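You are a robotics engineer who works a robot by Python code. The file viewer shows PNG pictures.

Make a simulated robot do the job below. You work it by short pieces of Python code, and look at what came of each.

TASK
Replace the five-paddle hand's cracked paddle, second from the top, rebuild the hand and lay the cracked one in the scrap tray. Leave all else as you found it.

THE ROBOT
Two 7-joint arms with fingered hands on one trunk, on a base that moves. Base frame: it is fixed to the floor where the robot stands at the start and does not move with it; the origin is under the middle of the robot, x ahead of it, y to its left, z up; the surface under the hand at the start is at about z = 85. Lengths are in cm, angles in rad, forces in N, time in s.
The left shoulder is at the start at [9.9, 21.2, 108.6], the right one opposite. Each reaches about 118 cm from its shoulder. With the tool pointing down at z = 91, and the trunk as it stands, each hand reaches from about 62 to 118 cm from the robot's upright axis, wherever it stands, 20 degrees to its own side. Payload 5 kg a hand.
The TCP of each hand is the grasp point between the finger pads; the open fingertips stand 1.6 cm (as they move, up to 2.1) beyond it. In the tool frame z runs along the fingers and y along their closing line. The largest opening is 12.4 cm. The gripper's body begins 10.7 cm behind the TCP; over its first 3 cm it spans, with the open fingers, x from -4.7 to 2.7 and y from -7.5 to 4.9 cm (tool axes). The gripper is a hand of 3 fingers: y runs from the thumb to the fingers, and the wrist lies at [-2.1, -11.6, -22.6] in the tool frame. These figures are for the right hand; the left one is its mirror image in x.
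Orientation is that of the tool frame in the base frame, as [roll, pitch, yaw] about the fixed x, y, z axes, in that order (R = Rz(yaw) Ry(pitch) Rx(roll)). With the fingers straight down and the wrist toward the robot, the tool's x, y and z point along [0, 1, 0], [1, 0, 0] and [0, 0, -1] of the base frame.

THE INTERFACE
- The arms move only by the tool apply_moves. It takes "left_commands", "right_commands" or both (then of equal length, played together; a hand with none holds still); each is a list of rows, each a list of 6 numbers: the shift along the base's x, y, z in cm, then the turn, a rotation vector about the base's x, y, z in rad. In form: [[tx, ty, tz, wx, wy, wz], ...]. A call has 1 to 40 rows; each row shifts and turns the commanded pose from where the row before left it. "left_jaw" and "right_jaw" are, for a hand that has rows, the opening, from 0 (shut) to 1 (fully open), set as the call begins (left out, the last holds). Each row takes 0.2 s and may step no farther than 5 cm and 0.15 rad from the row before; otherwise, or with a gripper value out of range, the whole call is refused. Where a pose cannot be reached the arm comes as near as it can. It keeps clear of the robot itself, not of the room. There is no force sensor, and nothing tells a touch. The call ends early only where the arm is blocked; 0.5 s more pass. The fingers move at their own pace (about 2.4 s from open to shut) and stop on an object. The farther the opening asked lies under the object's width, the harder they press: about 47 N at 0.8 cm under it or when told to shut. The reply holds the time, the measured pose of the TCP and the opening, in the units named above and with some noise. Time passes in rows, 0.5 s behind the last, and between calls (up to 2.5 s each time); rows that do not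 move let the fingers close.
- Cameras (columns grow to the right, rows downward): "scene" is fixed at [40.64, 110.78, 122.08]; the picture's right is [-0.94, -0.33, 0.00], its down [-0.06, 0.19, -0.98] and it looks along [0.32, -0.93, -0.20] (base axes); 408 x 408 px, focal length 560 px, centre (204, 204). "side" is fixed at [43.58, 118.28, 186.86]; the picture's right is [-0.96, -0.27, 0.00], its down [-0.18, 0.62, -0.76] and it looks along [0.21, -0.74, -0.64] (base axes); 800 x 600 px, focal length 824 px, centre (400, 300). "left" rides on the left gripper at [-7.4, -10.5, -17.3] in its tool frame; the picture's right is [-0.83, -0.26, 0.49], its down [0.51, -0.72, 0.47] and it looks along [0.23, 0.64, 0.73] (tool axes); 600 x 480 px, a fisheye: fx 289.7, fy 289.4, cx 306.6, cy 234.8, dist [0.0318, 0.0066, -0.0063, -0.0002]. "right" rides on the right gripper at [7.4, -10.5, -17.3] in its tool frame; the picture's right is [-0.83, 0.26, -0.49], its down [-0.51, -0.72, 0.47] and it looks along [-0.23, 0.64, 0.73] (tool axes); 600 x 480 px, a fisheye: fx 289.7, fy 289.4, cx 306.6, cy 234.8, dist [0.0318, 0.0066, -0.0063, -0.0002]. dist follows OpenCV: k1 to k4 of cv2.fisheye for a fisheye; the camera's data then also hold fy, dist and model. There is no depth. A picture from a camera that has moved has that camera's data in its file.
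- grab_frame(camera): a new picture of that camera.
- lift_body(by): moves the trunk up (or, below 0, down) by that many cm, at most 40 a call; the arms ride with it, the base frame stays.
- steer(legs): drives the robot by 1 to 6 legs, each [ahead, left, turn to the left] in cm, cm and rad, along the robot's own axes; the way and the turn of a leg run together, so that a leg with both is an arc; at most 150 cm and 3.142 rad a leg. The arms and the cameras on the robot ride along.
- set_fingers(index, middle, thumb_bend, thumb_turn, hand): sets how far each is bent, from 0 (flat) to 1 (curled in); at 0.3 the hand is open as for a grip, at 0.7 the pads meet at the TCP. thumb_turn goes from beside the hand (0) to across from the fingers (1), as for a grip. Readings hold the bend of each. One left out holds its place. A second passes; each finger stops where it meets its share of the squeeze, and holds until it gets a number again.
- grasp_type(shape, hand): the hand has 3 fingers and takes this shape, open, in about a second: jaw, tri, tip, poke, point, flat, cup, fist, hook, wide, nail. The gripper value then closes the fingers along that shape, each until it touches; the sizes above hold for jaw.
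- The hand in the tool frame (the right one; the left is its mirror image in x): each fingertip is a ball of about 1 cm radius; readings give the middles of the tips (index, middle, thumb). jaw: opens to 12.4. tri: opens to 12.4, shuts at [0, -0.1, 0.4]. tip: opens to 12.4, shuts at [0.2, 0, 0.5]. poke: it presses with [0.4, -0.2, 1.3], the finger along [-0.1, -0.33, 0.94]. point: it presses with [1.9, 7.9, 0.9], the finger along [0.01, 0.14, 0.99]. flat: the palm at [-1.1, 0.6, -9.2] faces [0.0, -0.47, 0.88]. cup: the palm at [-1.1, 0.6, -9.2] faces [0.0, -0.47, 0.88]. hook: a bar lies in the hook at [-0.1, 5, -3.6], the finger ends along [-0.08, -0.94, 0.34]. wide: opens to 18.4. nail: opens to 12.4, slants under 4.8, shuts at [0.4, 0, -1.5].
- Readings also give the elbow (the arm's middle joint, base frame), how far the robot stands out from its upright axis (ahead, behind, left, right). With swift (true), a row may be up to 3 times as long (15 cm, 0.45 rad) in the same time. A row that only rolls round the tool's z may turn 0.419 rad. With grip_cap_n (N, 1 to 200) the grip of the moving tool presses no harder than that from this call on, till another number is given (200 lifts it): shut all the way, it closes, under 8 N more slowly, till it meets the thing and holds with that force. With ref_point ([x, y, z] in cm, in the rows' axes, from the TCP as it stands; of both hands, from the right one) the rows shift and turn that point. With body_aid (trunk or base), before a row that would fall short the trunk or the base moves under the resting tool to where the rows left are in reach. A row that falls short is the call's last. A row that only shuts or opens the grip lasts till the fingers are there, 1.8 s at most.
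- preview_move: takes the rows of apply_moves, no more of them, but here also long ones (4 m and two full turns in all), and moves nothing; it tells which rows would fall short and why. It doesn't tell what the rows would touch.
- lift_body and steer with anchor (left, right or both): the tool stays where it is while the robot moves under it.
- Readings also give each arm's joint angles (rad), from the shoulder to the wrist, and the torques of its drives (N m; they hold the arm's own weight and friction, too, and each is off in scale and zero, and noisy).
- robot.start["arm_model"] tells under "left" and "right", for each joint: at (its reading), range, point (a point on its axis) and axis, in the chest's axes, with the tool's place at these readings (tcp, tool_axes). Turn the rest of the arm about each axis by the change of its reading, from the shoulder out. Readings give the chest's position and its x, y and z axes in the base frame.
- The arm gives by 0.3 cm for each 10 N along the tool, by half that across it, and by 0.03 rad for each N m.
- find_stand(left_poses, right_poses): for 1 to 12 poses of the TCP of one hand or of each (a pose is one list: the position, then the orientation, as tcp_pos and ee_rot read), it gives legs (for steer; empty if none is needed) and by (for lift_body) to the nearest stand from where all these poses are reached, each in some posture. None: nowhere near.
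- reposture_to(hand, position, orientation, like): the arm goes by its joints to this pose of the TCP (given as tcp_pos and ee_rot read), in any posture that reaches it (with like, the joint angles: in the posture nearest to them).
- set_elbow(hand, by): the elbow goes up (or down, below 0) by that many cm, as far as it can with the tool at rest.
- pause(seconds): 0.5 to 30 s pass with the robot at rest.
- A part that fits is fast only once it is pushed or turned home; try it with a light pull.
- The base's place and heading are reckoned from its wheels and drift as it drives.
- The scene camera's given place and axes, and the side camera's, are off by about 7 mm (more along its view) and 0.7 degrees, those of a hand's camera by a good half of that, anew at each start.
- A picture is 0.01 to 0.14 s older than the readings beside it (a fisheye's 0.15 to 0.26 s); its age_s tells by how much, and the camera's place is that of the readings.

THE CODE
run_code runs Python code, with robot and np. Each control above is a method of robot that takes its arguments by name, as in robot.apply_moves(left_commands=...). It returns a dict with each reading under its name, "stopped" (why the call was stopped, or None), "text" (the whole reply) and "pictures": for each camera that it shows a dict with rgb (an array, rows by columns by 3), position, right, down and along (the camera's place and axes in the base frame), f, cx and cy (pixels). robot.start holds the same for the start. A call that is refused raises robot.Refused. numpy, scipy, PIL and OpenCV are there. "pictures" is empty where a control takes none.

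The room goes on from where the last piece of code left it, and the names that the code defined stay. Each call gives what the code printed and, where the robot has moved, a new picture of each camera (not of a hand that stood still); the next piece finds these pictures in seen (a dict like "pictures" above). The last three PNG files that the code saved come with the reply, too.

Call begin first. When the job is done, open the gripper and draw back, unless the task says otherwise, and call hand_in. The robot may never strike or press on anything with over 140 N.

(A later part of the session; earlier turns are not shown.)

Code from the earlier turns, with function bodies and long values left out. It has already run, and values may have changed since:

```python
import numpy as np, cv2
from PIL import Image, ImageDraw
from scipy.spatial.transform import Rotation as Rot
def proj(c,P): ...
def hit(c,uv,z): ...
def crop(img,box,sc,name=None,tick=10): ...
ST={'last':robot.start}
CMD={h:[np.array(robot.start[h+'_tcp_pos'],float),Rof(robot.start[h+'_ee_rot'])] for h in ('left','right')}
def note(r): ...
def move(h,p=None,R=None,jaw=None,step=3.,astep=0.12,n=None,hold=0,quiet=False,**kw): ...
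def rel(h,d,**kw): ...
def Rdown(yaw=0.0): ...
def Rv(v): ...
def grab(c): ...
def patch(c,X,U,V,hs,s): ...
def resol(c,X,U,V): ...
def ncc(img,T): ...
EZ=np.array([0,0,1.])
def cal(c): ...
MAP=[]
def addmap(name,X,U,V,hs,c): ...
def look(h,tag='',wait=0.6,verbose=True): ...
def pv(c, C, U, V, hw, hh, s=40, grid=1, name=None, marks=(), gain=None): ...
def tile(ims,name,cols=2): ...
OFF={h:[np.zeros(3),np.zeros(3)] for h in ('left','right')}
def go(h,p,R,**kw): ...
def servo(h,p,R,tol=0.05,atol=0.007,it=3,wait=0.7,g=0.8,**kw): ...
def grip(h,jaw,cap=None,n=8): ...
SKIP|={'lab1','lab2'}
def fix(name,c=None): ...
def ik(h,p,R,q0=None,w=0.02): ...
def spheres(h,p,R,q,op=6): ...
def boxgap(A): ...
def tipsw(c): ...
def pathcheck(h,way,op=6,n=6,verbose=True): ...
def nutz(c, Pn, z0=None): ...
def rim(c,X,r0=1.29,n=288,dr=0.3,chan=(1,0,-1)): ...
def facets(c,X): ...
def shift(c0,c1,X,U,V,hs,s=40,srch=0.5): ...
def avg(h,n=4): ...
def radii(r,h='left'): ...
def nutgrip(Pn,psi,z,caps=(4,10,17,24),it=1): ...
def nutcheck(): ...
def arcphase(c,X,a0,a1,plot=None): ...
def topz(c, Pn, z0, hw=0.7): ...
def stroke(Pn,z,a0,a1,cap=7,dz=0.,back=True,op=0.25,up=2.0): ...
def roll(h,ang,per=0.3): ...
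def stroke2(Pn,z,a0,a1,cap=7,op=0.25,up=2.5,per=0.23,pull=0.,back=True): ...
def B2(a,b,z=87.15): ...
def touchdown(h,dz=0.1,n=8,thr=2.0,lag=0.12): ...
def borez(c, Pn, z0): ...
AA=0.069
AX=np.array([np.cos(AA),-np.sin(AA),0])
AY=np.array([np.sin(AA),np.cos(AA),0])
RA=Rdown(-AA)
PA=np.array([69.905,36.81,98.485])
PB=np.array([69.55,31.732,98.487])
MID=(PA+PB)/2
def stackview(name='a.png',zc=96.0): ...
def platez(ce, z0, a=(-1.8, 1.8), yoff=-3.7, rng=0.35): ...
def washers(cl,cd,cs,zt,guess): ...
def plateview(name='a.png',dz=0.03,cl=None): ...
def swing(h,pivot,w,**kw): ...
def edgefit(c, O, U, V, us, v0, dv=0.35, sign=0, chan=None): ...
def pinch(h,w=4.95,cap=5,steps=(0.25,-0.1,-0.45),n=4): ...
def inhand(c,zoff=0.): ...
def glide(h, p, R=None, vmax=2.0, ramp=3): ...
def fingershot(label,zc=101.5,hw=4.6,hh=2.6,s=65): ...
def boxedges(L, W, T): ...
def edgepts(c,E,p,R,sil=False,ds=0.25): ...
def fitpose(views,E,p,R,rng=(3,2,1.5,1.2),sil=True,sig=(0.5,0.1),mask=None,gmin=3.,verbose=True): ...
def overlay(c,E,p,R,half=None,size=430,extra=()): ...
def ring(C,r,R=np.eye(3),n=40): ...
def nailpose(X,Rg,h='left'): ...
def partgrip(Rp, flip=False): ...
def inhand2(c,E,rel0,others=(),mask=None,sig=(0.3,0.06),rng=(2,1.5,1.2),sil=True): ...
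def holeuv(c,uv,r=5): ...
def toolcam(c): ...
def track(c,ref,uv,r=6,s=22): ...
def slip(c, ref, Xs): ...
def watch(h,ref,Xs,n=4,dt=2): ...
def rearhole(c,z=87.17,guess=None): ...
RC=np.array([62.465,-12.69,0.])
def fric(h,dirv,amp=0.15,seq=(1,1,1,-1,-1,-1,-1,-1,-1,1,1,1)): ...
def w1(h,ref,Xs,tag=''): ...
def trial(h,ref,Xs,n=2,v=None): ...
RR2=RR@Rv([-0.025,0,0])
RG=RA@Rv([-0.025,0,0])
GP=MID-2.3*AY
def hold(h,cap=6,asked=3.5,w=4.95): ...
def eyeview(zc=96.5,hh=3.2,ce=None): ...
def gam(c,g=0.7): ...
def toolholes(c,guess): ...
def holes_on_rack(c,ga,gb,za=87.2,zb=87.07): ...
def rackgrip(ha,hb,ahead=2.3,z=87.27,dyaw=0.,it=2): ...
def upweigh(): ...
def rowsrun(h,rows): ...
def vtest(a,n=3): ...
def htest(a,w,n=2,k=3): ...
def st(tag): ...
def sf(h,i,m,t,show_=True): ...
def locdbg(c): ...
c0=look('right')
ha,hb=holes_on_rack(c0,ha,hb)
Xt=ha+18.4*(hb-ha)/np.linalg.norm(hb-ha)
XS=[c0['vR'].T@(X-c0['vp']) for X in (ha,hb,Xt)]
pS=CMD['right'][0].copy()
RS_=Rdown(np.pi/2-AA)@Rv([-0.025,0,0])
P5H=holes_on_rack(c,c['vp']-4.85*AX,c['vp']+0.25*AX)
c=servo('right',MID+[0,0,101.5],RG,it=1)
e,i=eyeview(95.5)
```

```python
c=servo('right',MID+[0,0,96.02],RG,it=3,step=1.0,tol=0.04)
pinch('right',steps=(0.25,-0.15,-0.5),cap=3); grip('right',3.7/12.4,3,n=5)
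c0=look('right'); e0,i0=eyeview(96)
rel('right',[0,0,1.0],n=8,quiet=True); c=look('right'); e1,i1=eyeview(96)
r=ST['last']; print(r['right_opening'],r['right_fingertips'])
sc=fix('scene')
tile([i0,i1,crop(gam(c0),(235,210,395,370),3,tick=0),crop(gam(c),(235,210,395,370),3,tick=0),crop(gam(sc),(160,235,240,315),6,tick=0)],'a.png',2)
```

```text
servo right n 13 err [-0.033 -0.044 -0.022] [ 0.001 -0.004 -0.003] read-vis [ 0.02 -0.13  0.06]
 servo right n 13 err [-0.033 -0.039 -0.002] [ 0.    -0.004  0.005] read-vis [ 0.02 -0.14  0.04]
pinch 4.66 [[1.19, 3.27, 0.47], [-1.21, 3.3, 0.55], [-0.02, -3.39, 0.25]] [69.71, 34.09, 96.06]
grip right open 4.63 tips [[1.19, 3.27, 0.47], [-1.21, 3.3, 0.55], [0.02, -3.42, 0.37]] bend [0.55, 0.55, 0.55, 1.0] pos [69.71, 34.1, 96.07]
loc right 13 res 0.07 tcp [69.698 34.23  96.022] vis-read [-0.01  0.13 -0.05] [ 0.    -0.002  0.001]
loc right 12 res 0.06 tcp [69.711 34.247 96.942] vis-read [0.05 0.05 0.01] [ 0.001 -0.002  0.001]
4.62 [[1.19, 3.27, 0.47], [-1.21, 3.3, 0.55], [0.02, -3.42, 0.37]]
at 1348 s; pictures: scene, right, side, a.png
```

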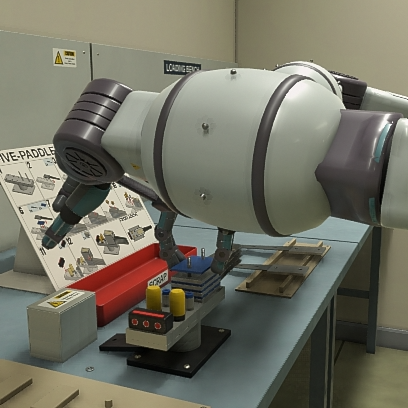

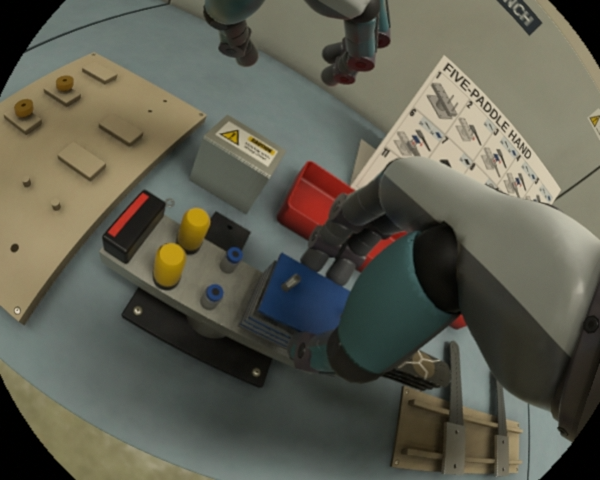

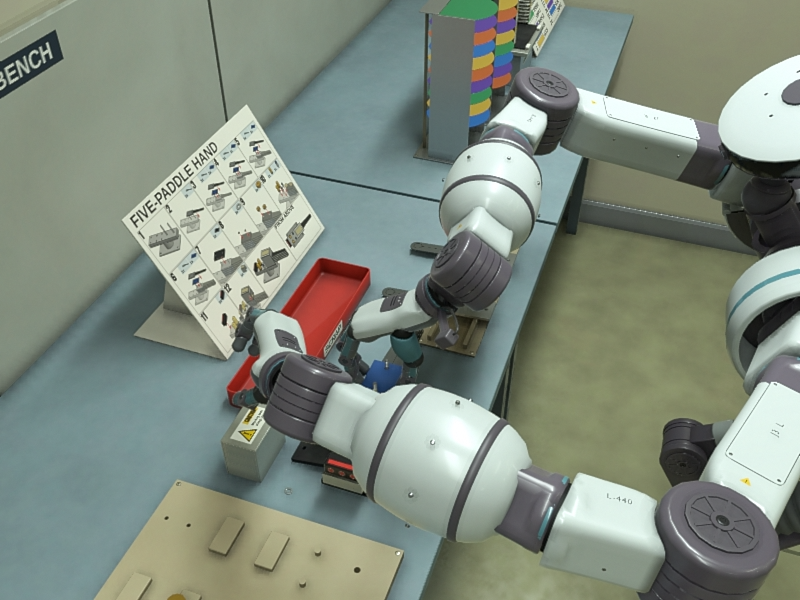

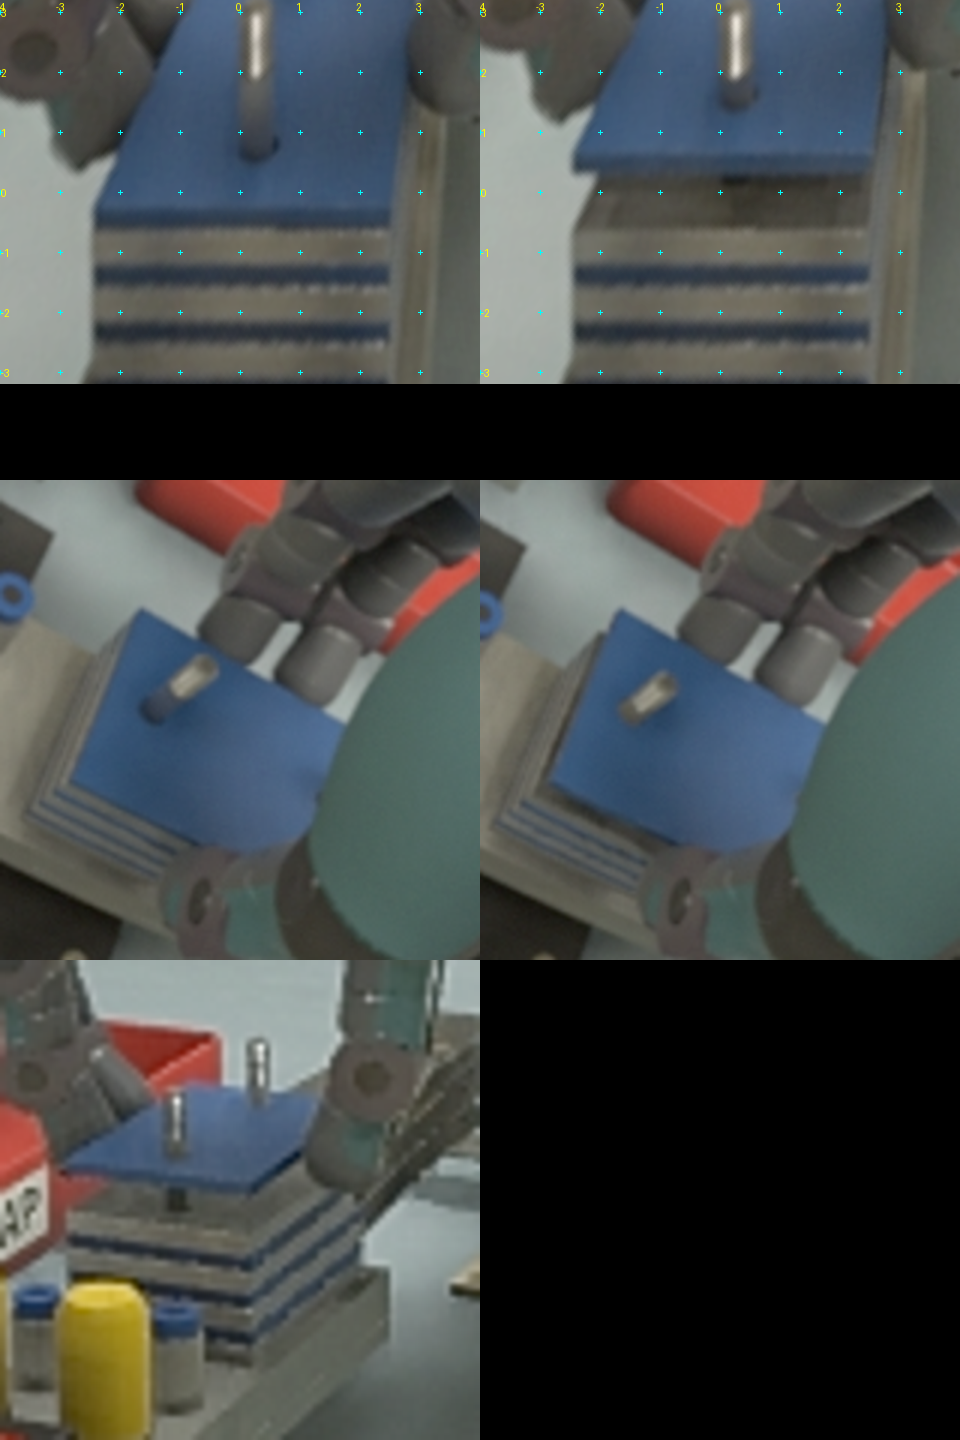

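```python
ES=boxedges(7.43,4.93,0.32)
def eyez(e,z0,rng=0.5,yoff=3.715):
    # height of the rear top and bottom edges, from the left camera
    zs=np.arange(z0-rng-0.35,z0+rng,0.02); out=[]
    for a in (-1.6,1.6):
        Pp=MID+yoff*AY+np.linspace(a-0.5,a+0.5,9)[None,:,None]*AX+zs[:,None,None]*EZ
        uv=proj(e,Pp).astype(np.float32); I=cv2.remap(e['rgb'].astype(np.float32),uv[...,0],uv[...,1],cv2.INTER_CUBIC).mean(1)
        b=I[:,2]-I[:,0]; d=np.diff(b); k=d.argmax(); w=np.maximum(d-0.6*d.max(),0)*(np.abs(np.arange(len(d))-k)<10); out.append(round(float((w*(zs[1:]+zs[:-1])/2).sum()/w.sum()),3))
    return out
for k in range(3):
    rel('right',[0,0,0.8],n=4,quiet=True); c=look('right',verbose=False); e,_=eyeview(); print(np.round(c['vp'][2],2),np.round(np.array(eyez(e,c['vp'][2]-0.26,0.4))-c['vp'][2],2),ST['last']['right_opening'])
    if k<2:
        rel('right',[0,0,-0.8],n=4,quiet=True); c=look('right',verbose=False); e,_=eyeview(); print(np.round(c['vp'][2],2),np.round(np.array(eyez(e,c['vp'][2]-0.26,0.4))-c['vp'][2],2),ST['last']['right_opening'])
rel('right',[0,0,1.7],n=8,quiet=True); c2=look('right'); e2,i2=eyeview(98.5); print(np.round(np.array(eyez(e2,c2['vp'][2]-0.26,0.4))-c2['vp'][2],2))
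HS=np.array([c0['vR'].T@(np.r_[P_[:2],95.74]-c0['vp']) for P_ in (PA,PB)]); print(HS, toolholes(c2,HS[:1]))
tile([i2,crop(gam(c2),(235,210,395,370),3,tick=0),crop(gam(fix('scene')),(160,225,240,305),6,tick=0)],'a.png',2)
```

```text
97.76 [-0.63 -0.65] 4.62
96.93 [-0.67 -0.62] 4.7
97.74 [-0.56 -0.57] 4.69
97.0 [-0.57 -0.6 ] 4.58
97.78 [-0.62 -0.59] 4.47
loc right 14 res 0.14 tcp [69.744 34.236 99.416] vis-read [ 0.01 -0.06 -0.  ] [ 0.001 -0.001  0.001]
[-0.62 -0.26]
[[ 2.588  0.032  0.285]
 [-2.502  0.005  0.281]] [[2.506 0.143 0.285]]
at 1360 s; pictures: scene, right, side, a.png
```

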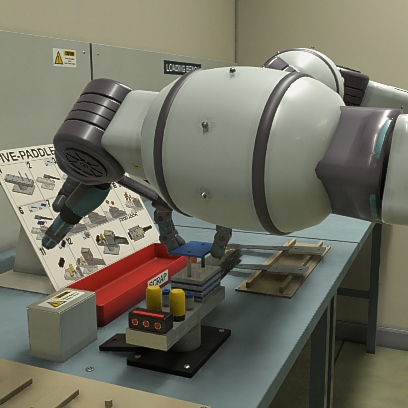

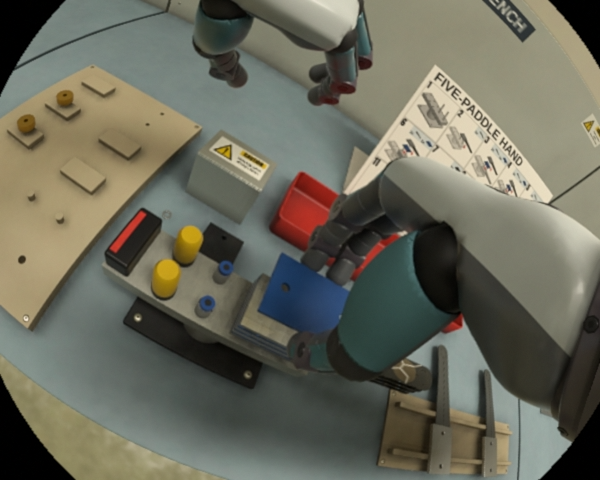

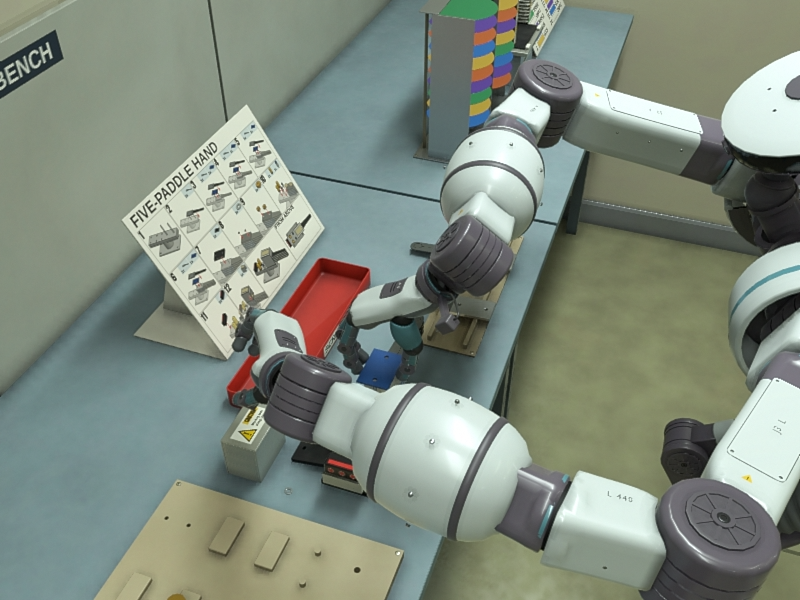

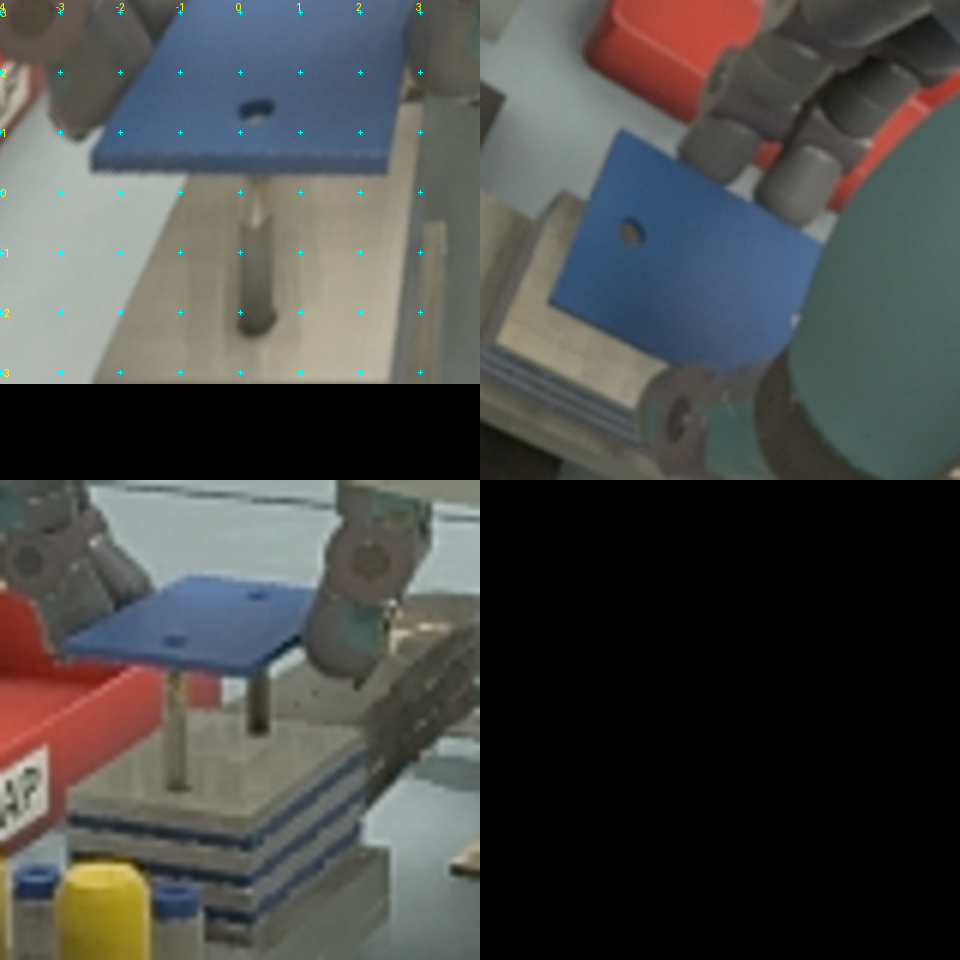

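```python
src='''
def carry(h,p,R,ref=None,Xs=None,seg=5.0,v=0.5,w=0.035,omin=4.1):
    p0=CMD[h][0]+OFF[h][0]; R0=Rv(OFF[h][1])@CMD[h][1]; p=np.asarray(p,float)
    d=p-p0; a=Rot.from_matrix(R@R0.T).as_rotvec(); N=max(np.linalg.norm(d)/v,np.linalg.norm(a)/w); K=max(1,int(np.ceil(N/(seg/v))))
    for k in range(1,K+1):
        r=go(h,p0+d*k/K,Rv(a*k/K)@R0,n=max(2,int(np.ceil(N/K))),quiet=True)
        if r.get('stopped'): raise RuntimeError('stopped')
        s=''
        if ref is not None: s=slip(dict(grab(h),h=h),ref,Xs)
        print('  carry',r['time'],r[h+'_tcp_pos'],r[h+'_opening'],s)
        if r[h+'_opening']<omin: raise RuntimeError('lost')
'''
open('h13.py','w').write(src); exec(src)
XS=[np.array([2.506,0.143,0.285]),np.array([3.72,2.5,0.285]),np.array([3.72,-2.4,0.285])]; ref=c2
SPK=RC+15.83*AY+8.5*AX
carry('right',MID-7*AY+[0,0,99.6],RG,ref,XS)
carry('right',SPK+[0,0,98.3]+3*AY,RR2,ref,XS)
carry('right',SPK+[0,0,89.2],RR2,ref,XS,seg=3.5)
c=look('right')
Image.fromarray(gam(c,0.8)).resize((1200,960),Image.BICUBIC).save('a.png')
sd=fix('side'); sc=fix('scene')
tile([crop(sd,(370,230,510,340),4.4,tick=0),crop(gam(sc),(200,215,320,309),5.1,tick=0)],'b.png')
```

```text
carry 1361.6 [69.48, 30.8, 99.55] 4.47 [(0.65, -0.08, 0.34), (1.0, 0.015, 0.1), (0.99, -0.015, -0.06)]
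  carry 1363.7 [69.09, 27.18, 99.54] 4.47 [(0.48, -3.653, 4.89), (1.0, 0.009, 0.09), (0.93, 0.787, 23.96)]
  carry 1365.8 [69.94, 22.9, 99.3] 4.47 [(0.47, -3.604, 5.5), (0.99, -0.0, 0.13), (0.8, 1.079, 23.84)]
  carry 1368.0 [70.55, 18.55, 99.02] 4.47 [(-1.0, 0.0, 0.0), (0.97, 0.012, 0.42), (0.8, 0.3, -21.26)]
  carry 1370.3 [71.17, 14.3, 98.79] 4.47 [(0.74, -0.028, 0.25), (0.89, 0.037, 0.72), (-1.0, 0.0, 0.0)]
  carry 1372.6 [71.73, 9.92, 98.41] 4.47 [(0.77, -0.021, 0.35), (0.94, 0.058, 0.31), (0.87, 2.503, -4.66)]
  carry 1374.9 [72.37, 5.6, 98.26] 4.47 [(0.78, -0.019, 0.44), (0.77, 0.099, 0.31), (0.89, 0.118, 0.14)]
  carry 1376.8 [72.35, 4.56, 95.02] 4.47 [(0.78, -0.019, 0.45), (0.95, 0.029, 0.62), (0.82, 0.154, -0.02)]
  carry 1378.6 [72.26, 3.67, 92.23] 4.47 [(0.9, -0.0, 0.4), (0.87, 0.053, 0.29), (0.88, 1.734, -8.46)]
  carry 1380.5 [72.14, 2.68, 89.12] 4.47 [(0.7, 0.206, 0.16), (0.93, 0.006, 0.9), (0.87, 2.188, -6.67)]
loc right 2 res 0.70 tcp [72.196  2.671 89.146] vis-read [0.06 0.01 0.03] [ 0.001 -0.    -0.001]
at 1381 s; pictures: scene, right, side, a.png, b.png
```

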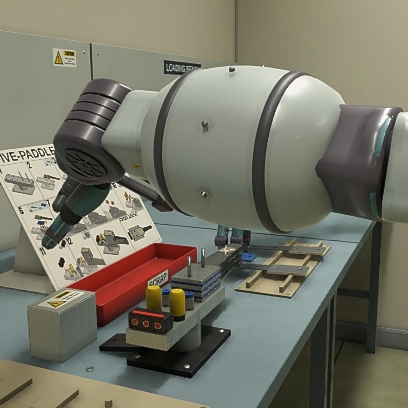

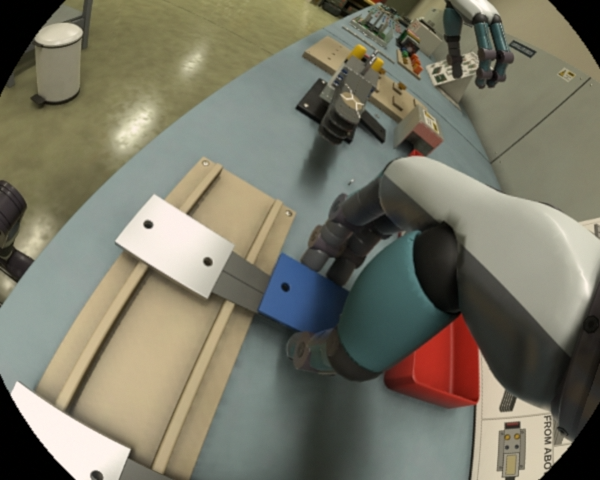

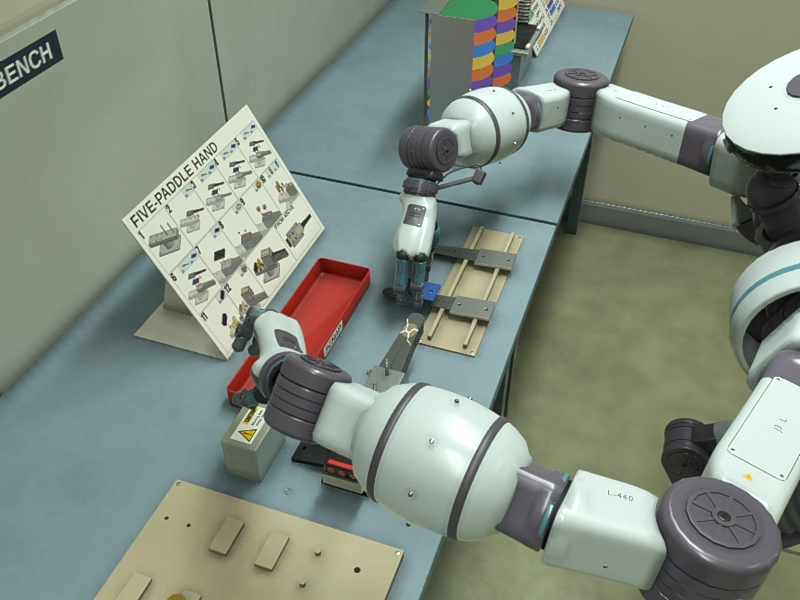

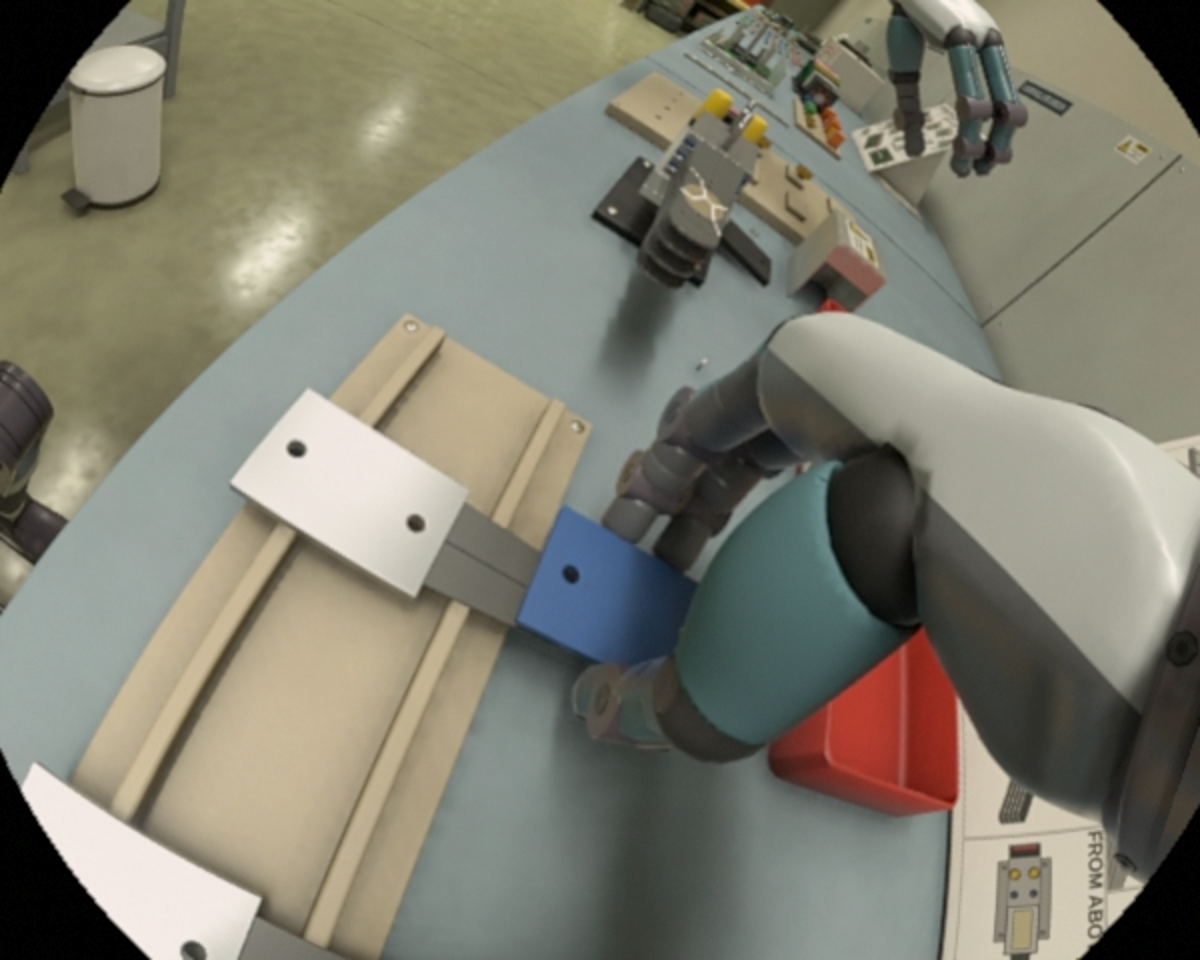

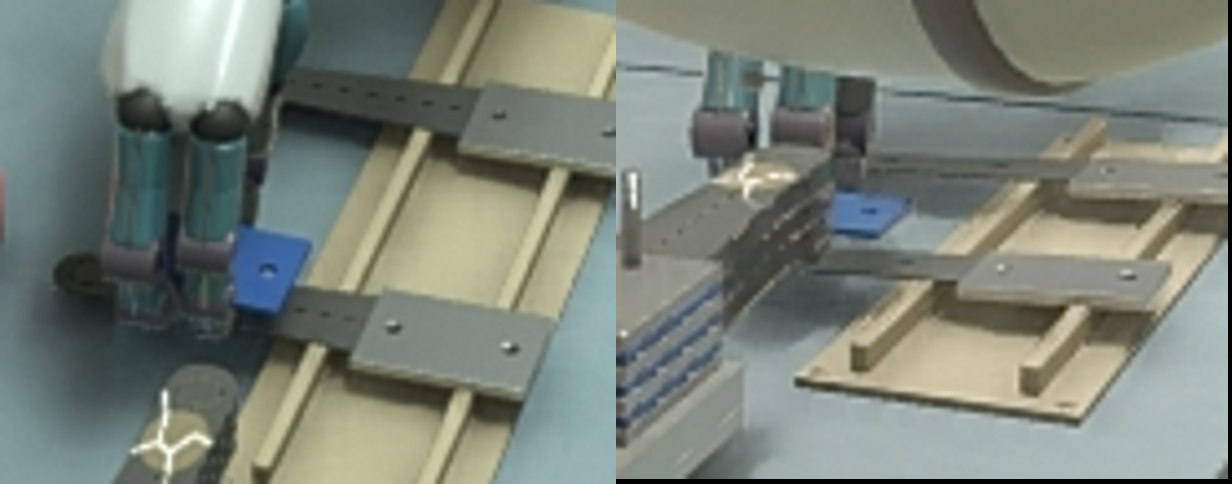

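```python
SKIP|={'bs1','bs1c'}
c=look('right'); ha,hb=holes_on_rack(c,*P5H)
hs=c['vp']+c['vR']@toolholes(c,[XS[0]])[0]; print('S4 rear hole',(hs-RC)@AX,(hs-RC)@AY)
line=lambda x:(ha-RC)@AY+((hb-ha)@AY)/((hb-ha)@AX)*(x-(ha-RC)@AX)
dy=line(8.5)-(hs-RC)@AY+0.03; print(dy)
move('right',CMD['right'][0]+dy*AY+[0,0,87.7-c['vp'][2]],Rv(0.035*AY)@CMD['right'][1],n=6,quiet=True)
c=look('right'); ref=c
XS2=[XS[0],XS[1]]
for k in range(4):
    rel('right',[0,0,-0.12],n=1,quiet=True); c=look('right',verbose=False)
    m,q=track(c,ref,proj(ref,ha)); print(np.round(c['vp'],2),slip(c,ref,XS2),np.round(q-proj(c,ha),2),ST['last']['right_opening'])
sd=fix('side'); sc=fix('scene')
tile([crop(gam(c),(200,200,400,380),3,tick=0),crop(sd,(370,230,510,340),4.4,tick=0),crop(gam(sc),(200,215,320,309),5.1,tick=0)],'b.png')
```

```text
loc right 0 res 0.00 tcp [72.14  2.66 89.12] vis-read [ 0. -0.  0.] [-0.  0. -0.]
holes [-4.67 15.8   0.46 15.75] len 5.13 yaw -0.010
S4 rear hole 5.9932181882278215 15.965516528959625
-0.27336961291231643
loc right 0 res 0.00 tcp [72.1   2.29 87.73] vis-read [0. 0. 0.] [ 0.  0. -0.]
[72.19  2.42 87.61] [(0.99, -0.015, 0.0), (0.99, 0.0, -0.04)] [ 2.09 -0.62] 4.47
[72.24  2.36 87.48] [(0.99, -0.024, 0.02), (0.99, -0.009, -0.14)] [2.2  0.48] 4.47
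[72.15  2.41 87.37] [(0.96, -0.045, 0.05), (0.98, -0.02, -0.19)] [ 1.44 -0.63] 4.47
[72.26  2.34 87.38] [(0.94, -0.123, -0.06), (0.98, -0.11, -0.21)] [ 2.49 -0.5 ] 4.47
at 1388 s; pictures: scene, right, side, b.png
```

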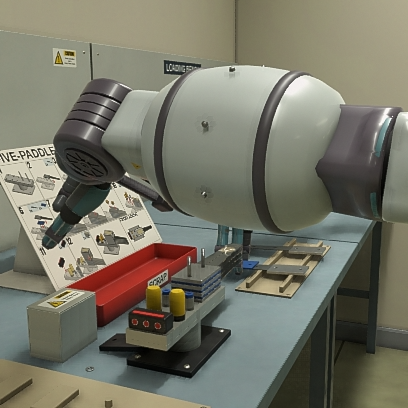

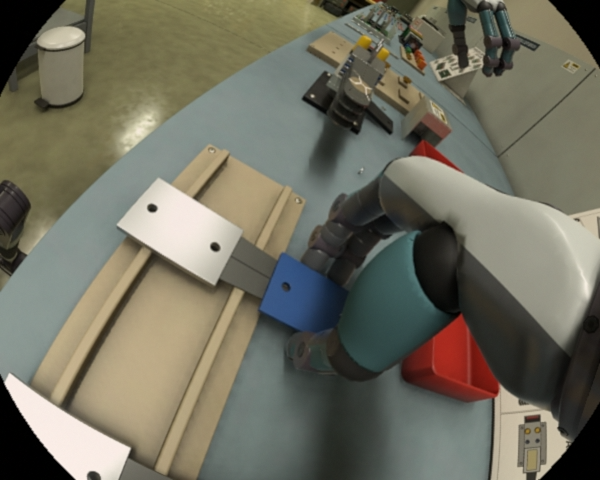

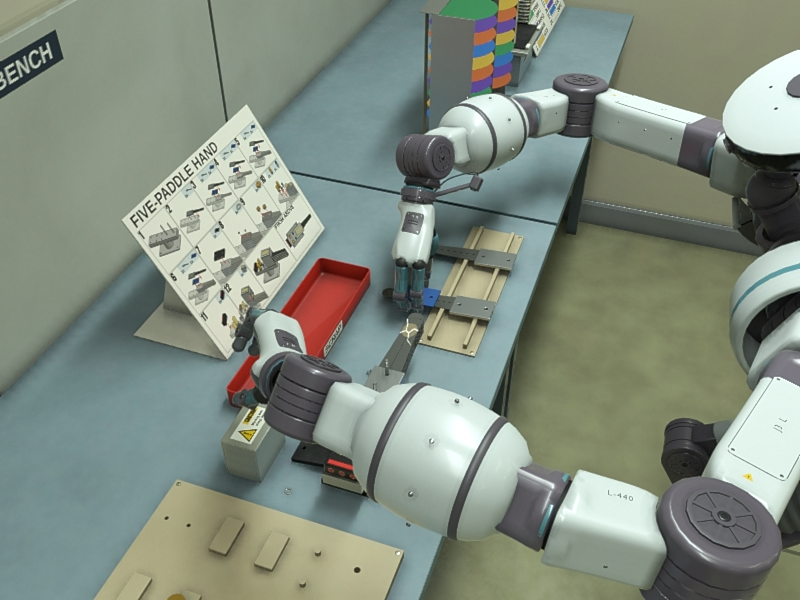

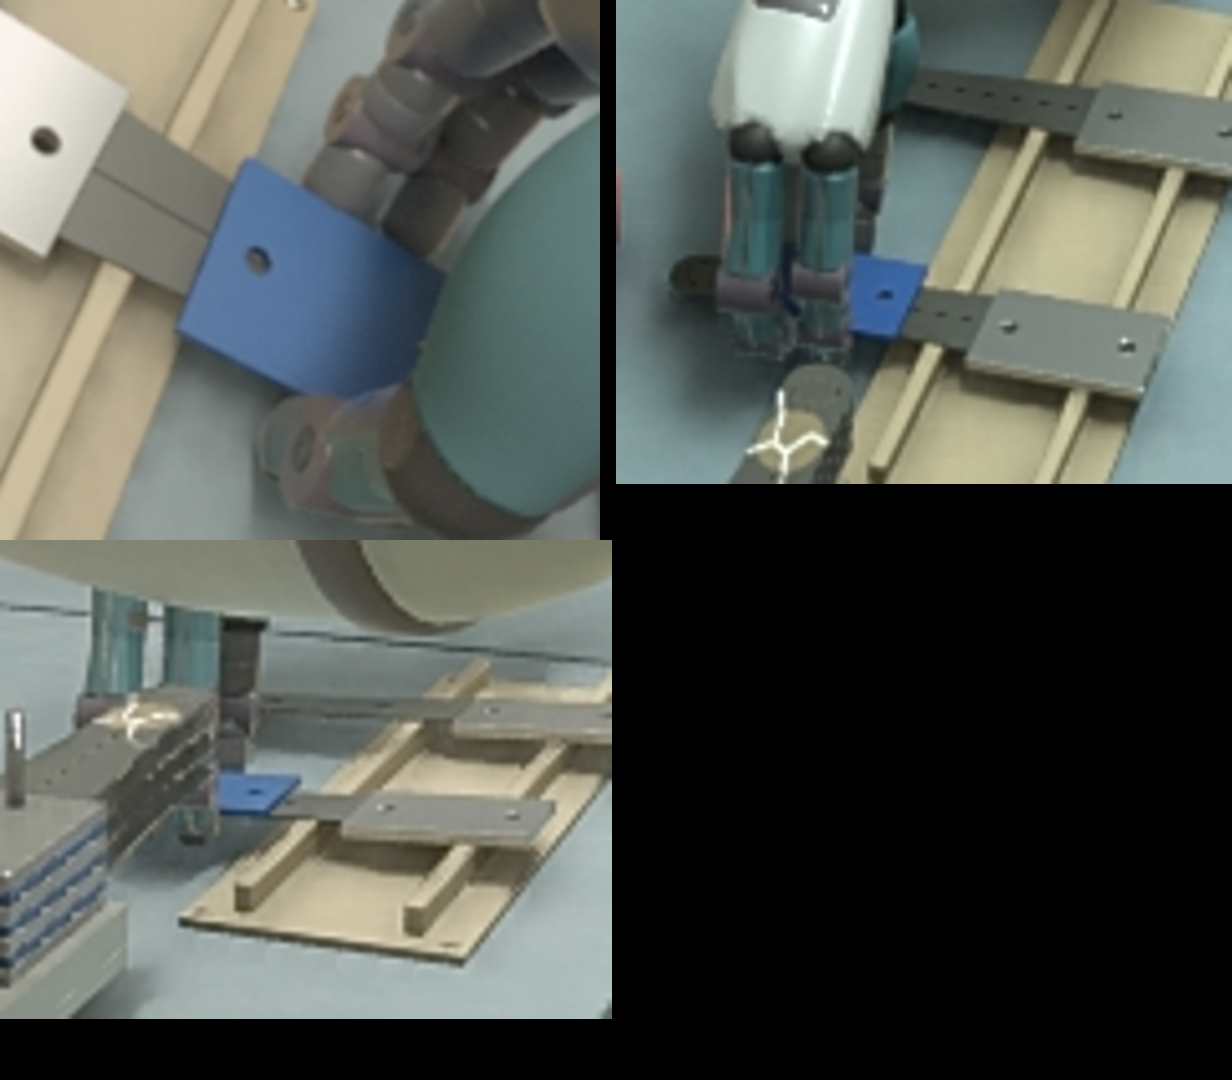

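```python
grip('right',5.8/12.4,200,n=3)
cS4=look('right'); S4CMD=[CMD['right'][0].copy(),CMD['right'][1].copy()]; print(slip(cS4,ref,XS2))
for nm,uv in (('rk0d',(299,201)),('rk1d',(212,150))):
    addmap(nm,hit(cS4,uv,85.48),AX,AY,1.0,cS4); print(MAP[-1]['X'])
S4IMG=crop(gam(cS4),(200,200,400,380),3,tick=0)
rel('right',[0,0,4],n=5,quiet=True); c=look('right')
tile([S4IMG,crop(gam(c),(200,220,400,400),3,tick=0)],'a.png')
go('right',SPK+[0,0,102],Rdown(1.2),quiet=True)
go('right',GP+[0,0,102],RG,quiet=True)
c=servo('right',GP+[0,0,100.8],RG,it=1)
# the tray
pv(c,[90,17,85.3],AY*-1,AX,24,9,s=24,grid=2,name='b.png')
e,_=eyeview(); pv(e,[90,17,85.3],AY*-1,AX,24,9,s=24,grid=2,name='c.png')
```

```text
grip right open 5.75 tips [[1.28, 3.91, 0.48], [-1.23, 3.89, 0.52], [-0.01, -4.08, 0.37]] bend [0.51, 0.51, 0.52, 1.0] pos [72.27, 2.35, 87.34]
loc right 0 res 0.00 tcp [72.27  2.34 87.35] vis-read [0. 0. 0.] [0. 0. 0.]
[(0.95, -0.225, 0.17), (0.98, -0.181, 0.11)]
[69.192 12.608 85.48 ]
[59.576 13.346 85.48 ]
loc right 3 res 1.22 tcp [72.174  2.357 91.358] vis-read [ 0.03 -0.    0.03] [ 0. -0. -0.]
 servo right n 10 err [ 0.198  0.162 -0.105] [-0.001 -0.     0.003] read-vis [-0.07  0.07 -0.  ]
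 servo right n 10 err [0.002 0.084 0.01 ] [-0.001 -0.     0.003] read-vis [ 0.06  0.04 -0.01]
at 1399 s; pictures: scene, right, side, a.png, b.png, c.png
```

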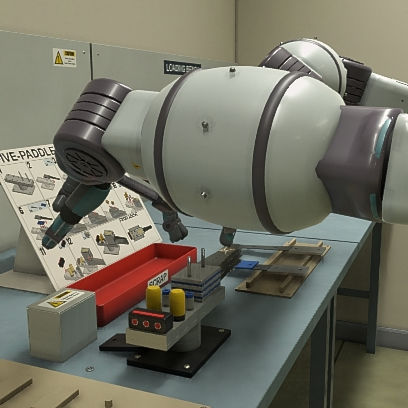

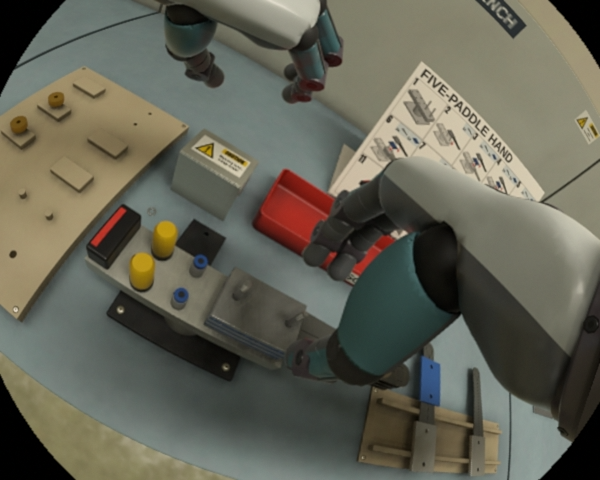

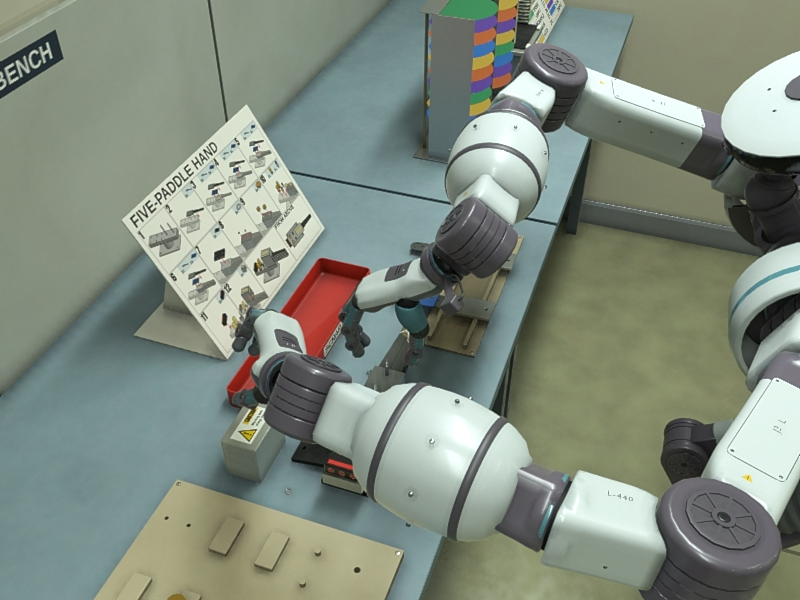

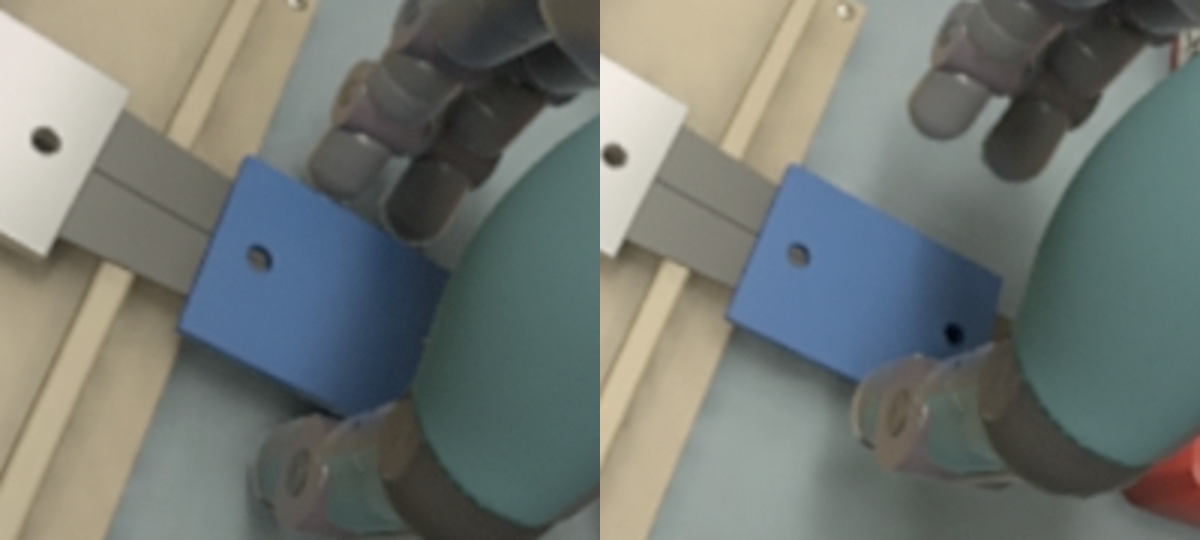

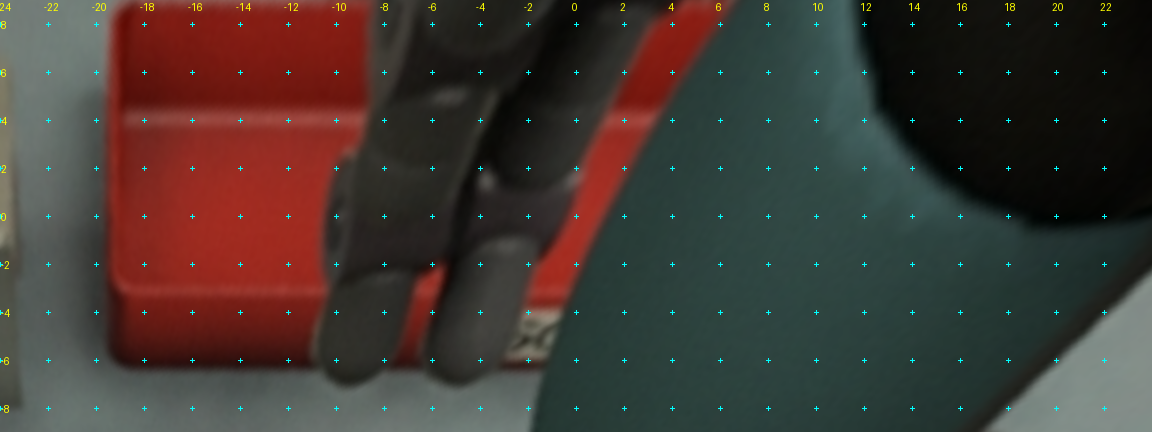

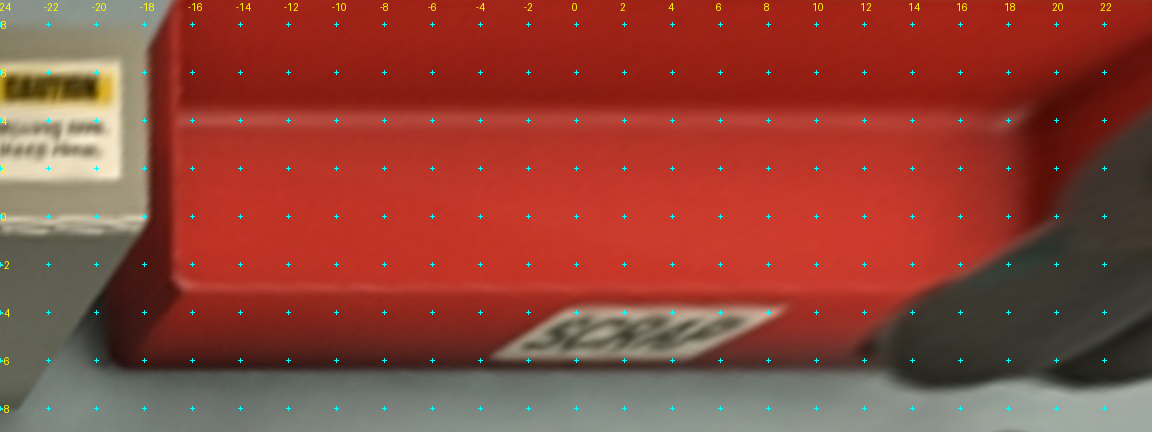

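```python
SKIP|={'rk0d','rk1d'}
c=servo('right',GP+[0,0,95.56],RG,it=2,step=1.0)
hold('right',cap=7); c0=look('right'); e0,i0=eyeview(95.5)
rel('right',[0,0,1.0],n=5,quiet=True); c=look('right'); e1,i1=eyeview(95.5)
sc=fix('scene')
tile([i0,i1,crop(gam(c0),(220,210,380,370),3,tick=0),crop(gam(c),(220,210,380,370),3,tick=0),crop(gam(sc),(160,235,240,315),6,tick=0)],'a.png',2)
TR=np.array([90,17,0.])-0.95*AX
RT=Rv(0.1*AX)@Rv(-0.3*AY)@RA; print('thumb dz',(RT@[0,-3.4,0])[2],'tip dz',(RT@[-15.7,0,0])[2])
pathcheck('right',[(GP-4*AY+[0,0,99.6],RG),(TR+1.5*AY+[0,0,95],RT),(TR+1.5*AY+[0,0,88],RT)])
q,e=ik('right',TR+1.5*AY+[0,0,88],RT); print(np.round(spheres('right',TR+1.5*AY+[0,0,88],RT,q,4.6)[9:],1))
```

```text
servo right n 12 err [-0.01   0.086  0.023] [-0.001 -0.     0.003] read-vis [-0.11  0.06  0.01]
 servo right n 12 err [-0.01  -0.022  0.042] [-0.001 -0.     0.003] read-vis [-0.08 -0.03 -0.03]
pinch 4.56 [[1.14, 3.22, 0.42], [-1.2, 3.27, 0.49], [0.03, -3.37, 0.3]] [69.49, 31.93, 95.59]
grip right open 4.54 tips [[1.14, 3.14, 0.54], [-1.21, 3.21, 0.46], [0.03, -3.37, 0.3]] bend [0.55, 0.55, 0.55, 1.0] pos [69.49, 31.91, 95.57]
loc right 12 res 0.04 tcp [69.566 31.95  95.603] vis-read [0.08 0.03 0.03] [ 0.    -0.001 -0.   ]
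loc right 12 res 0.06 tcp [69.607 31.89  96.585] vis-read [ 0.01 -0.03 -0.01] [0. 0. 0.]
thumb dz -0.9997490442763101 tip dz -1.5673846413552017
  leg box -1.1 other 10.7 ik 0.00 [ 2.49  0.   -1.57  1.63  1.19 -1.63  1.68]
  leg box -1.0 other 12.6 ik 0.00 [ 2.4   0.18 -1.72  1.52  0.81 -1.31  1.64]
  leg box -1.3 other 13.4 ik 0.00 [ 2.33  0.17 -1.77  1.53  0.73 -1.28  1.7 ]
[[ 88.   17.1  98.    3.2]
 [ 83.1  17.4  98.6   3.5]
 [ 78.6  16.9 101.3   3.5]
 [ 71.2  15.9 105.9   6. ]
 [ 74.5  25.6 102.1   2.5]
 [ 10.1 -21.  108.2   7. ]
 [ 19.6 -22.  108.9   7. ]
 [ 29.1 -23.  109.6   7. ]
 [ 38.6 -24.  110.3   7. ]
 [ 48.2 -25.  111.    7. ]
 [ 57.7 -25.9 111.7   7. ]
 [ 57.7 -25.9 111.7   8. ]
 [ 60.4 -17.6 110.5   8. ]
 [ 63.1  -9.2 109.3   8. ]
 [ 65.8  -0.9 108.2   8. ]
 [ 68.5   7.5 107.    8. ]
 [ 71.2  15.9 105.8   8. ]
 [ 71.2  15.9 105.8   7. ]
 [ 72.1  15.9 105.2   7. ]
 [ 73.   15.9 104.5   7. ]
 [ 73.9  15.9 103.9   7. ]
 [ 74.8  15.9 103.3   7. ]
 [ 75.7  15.9 102.6   7. ]]
at 1410 s; pictures: scene, right, side, a.png
```

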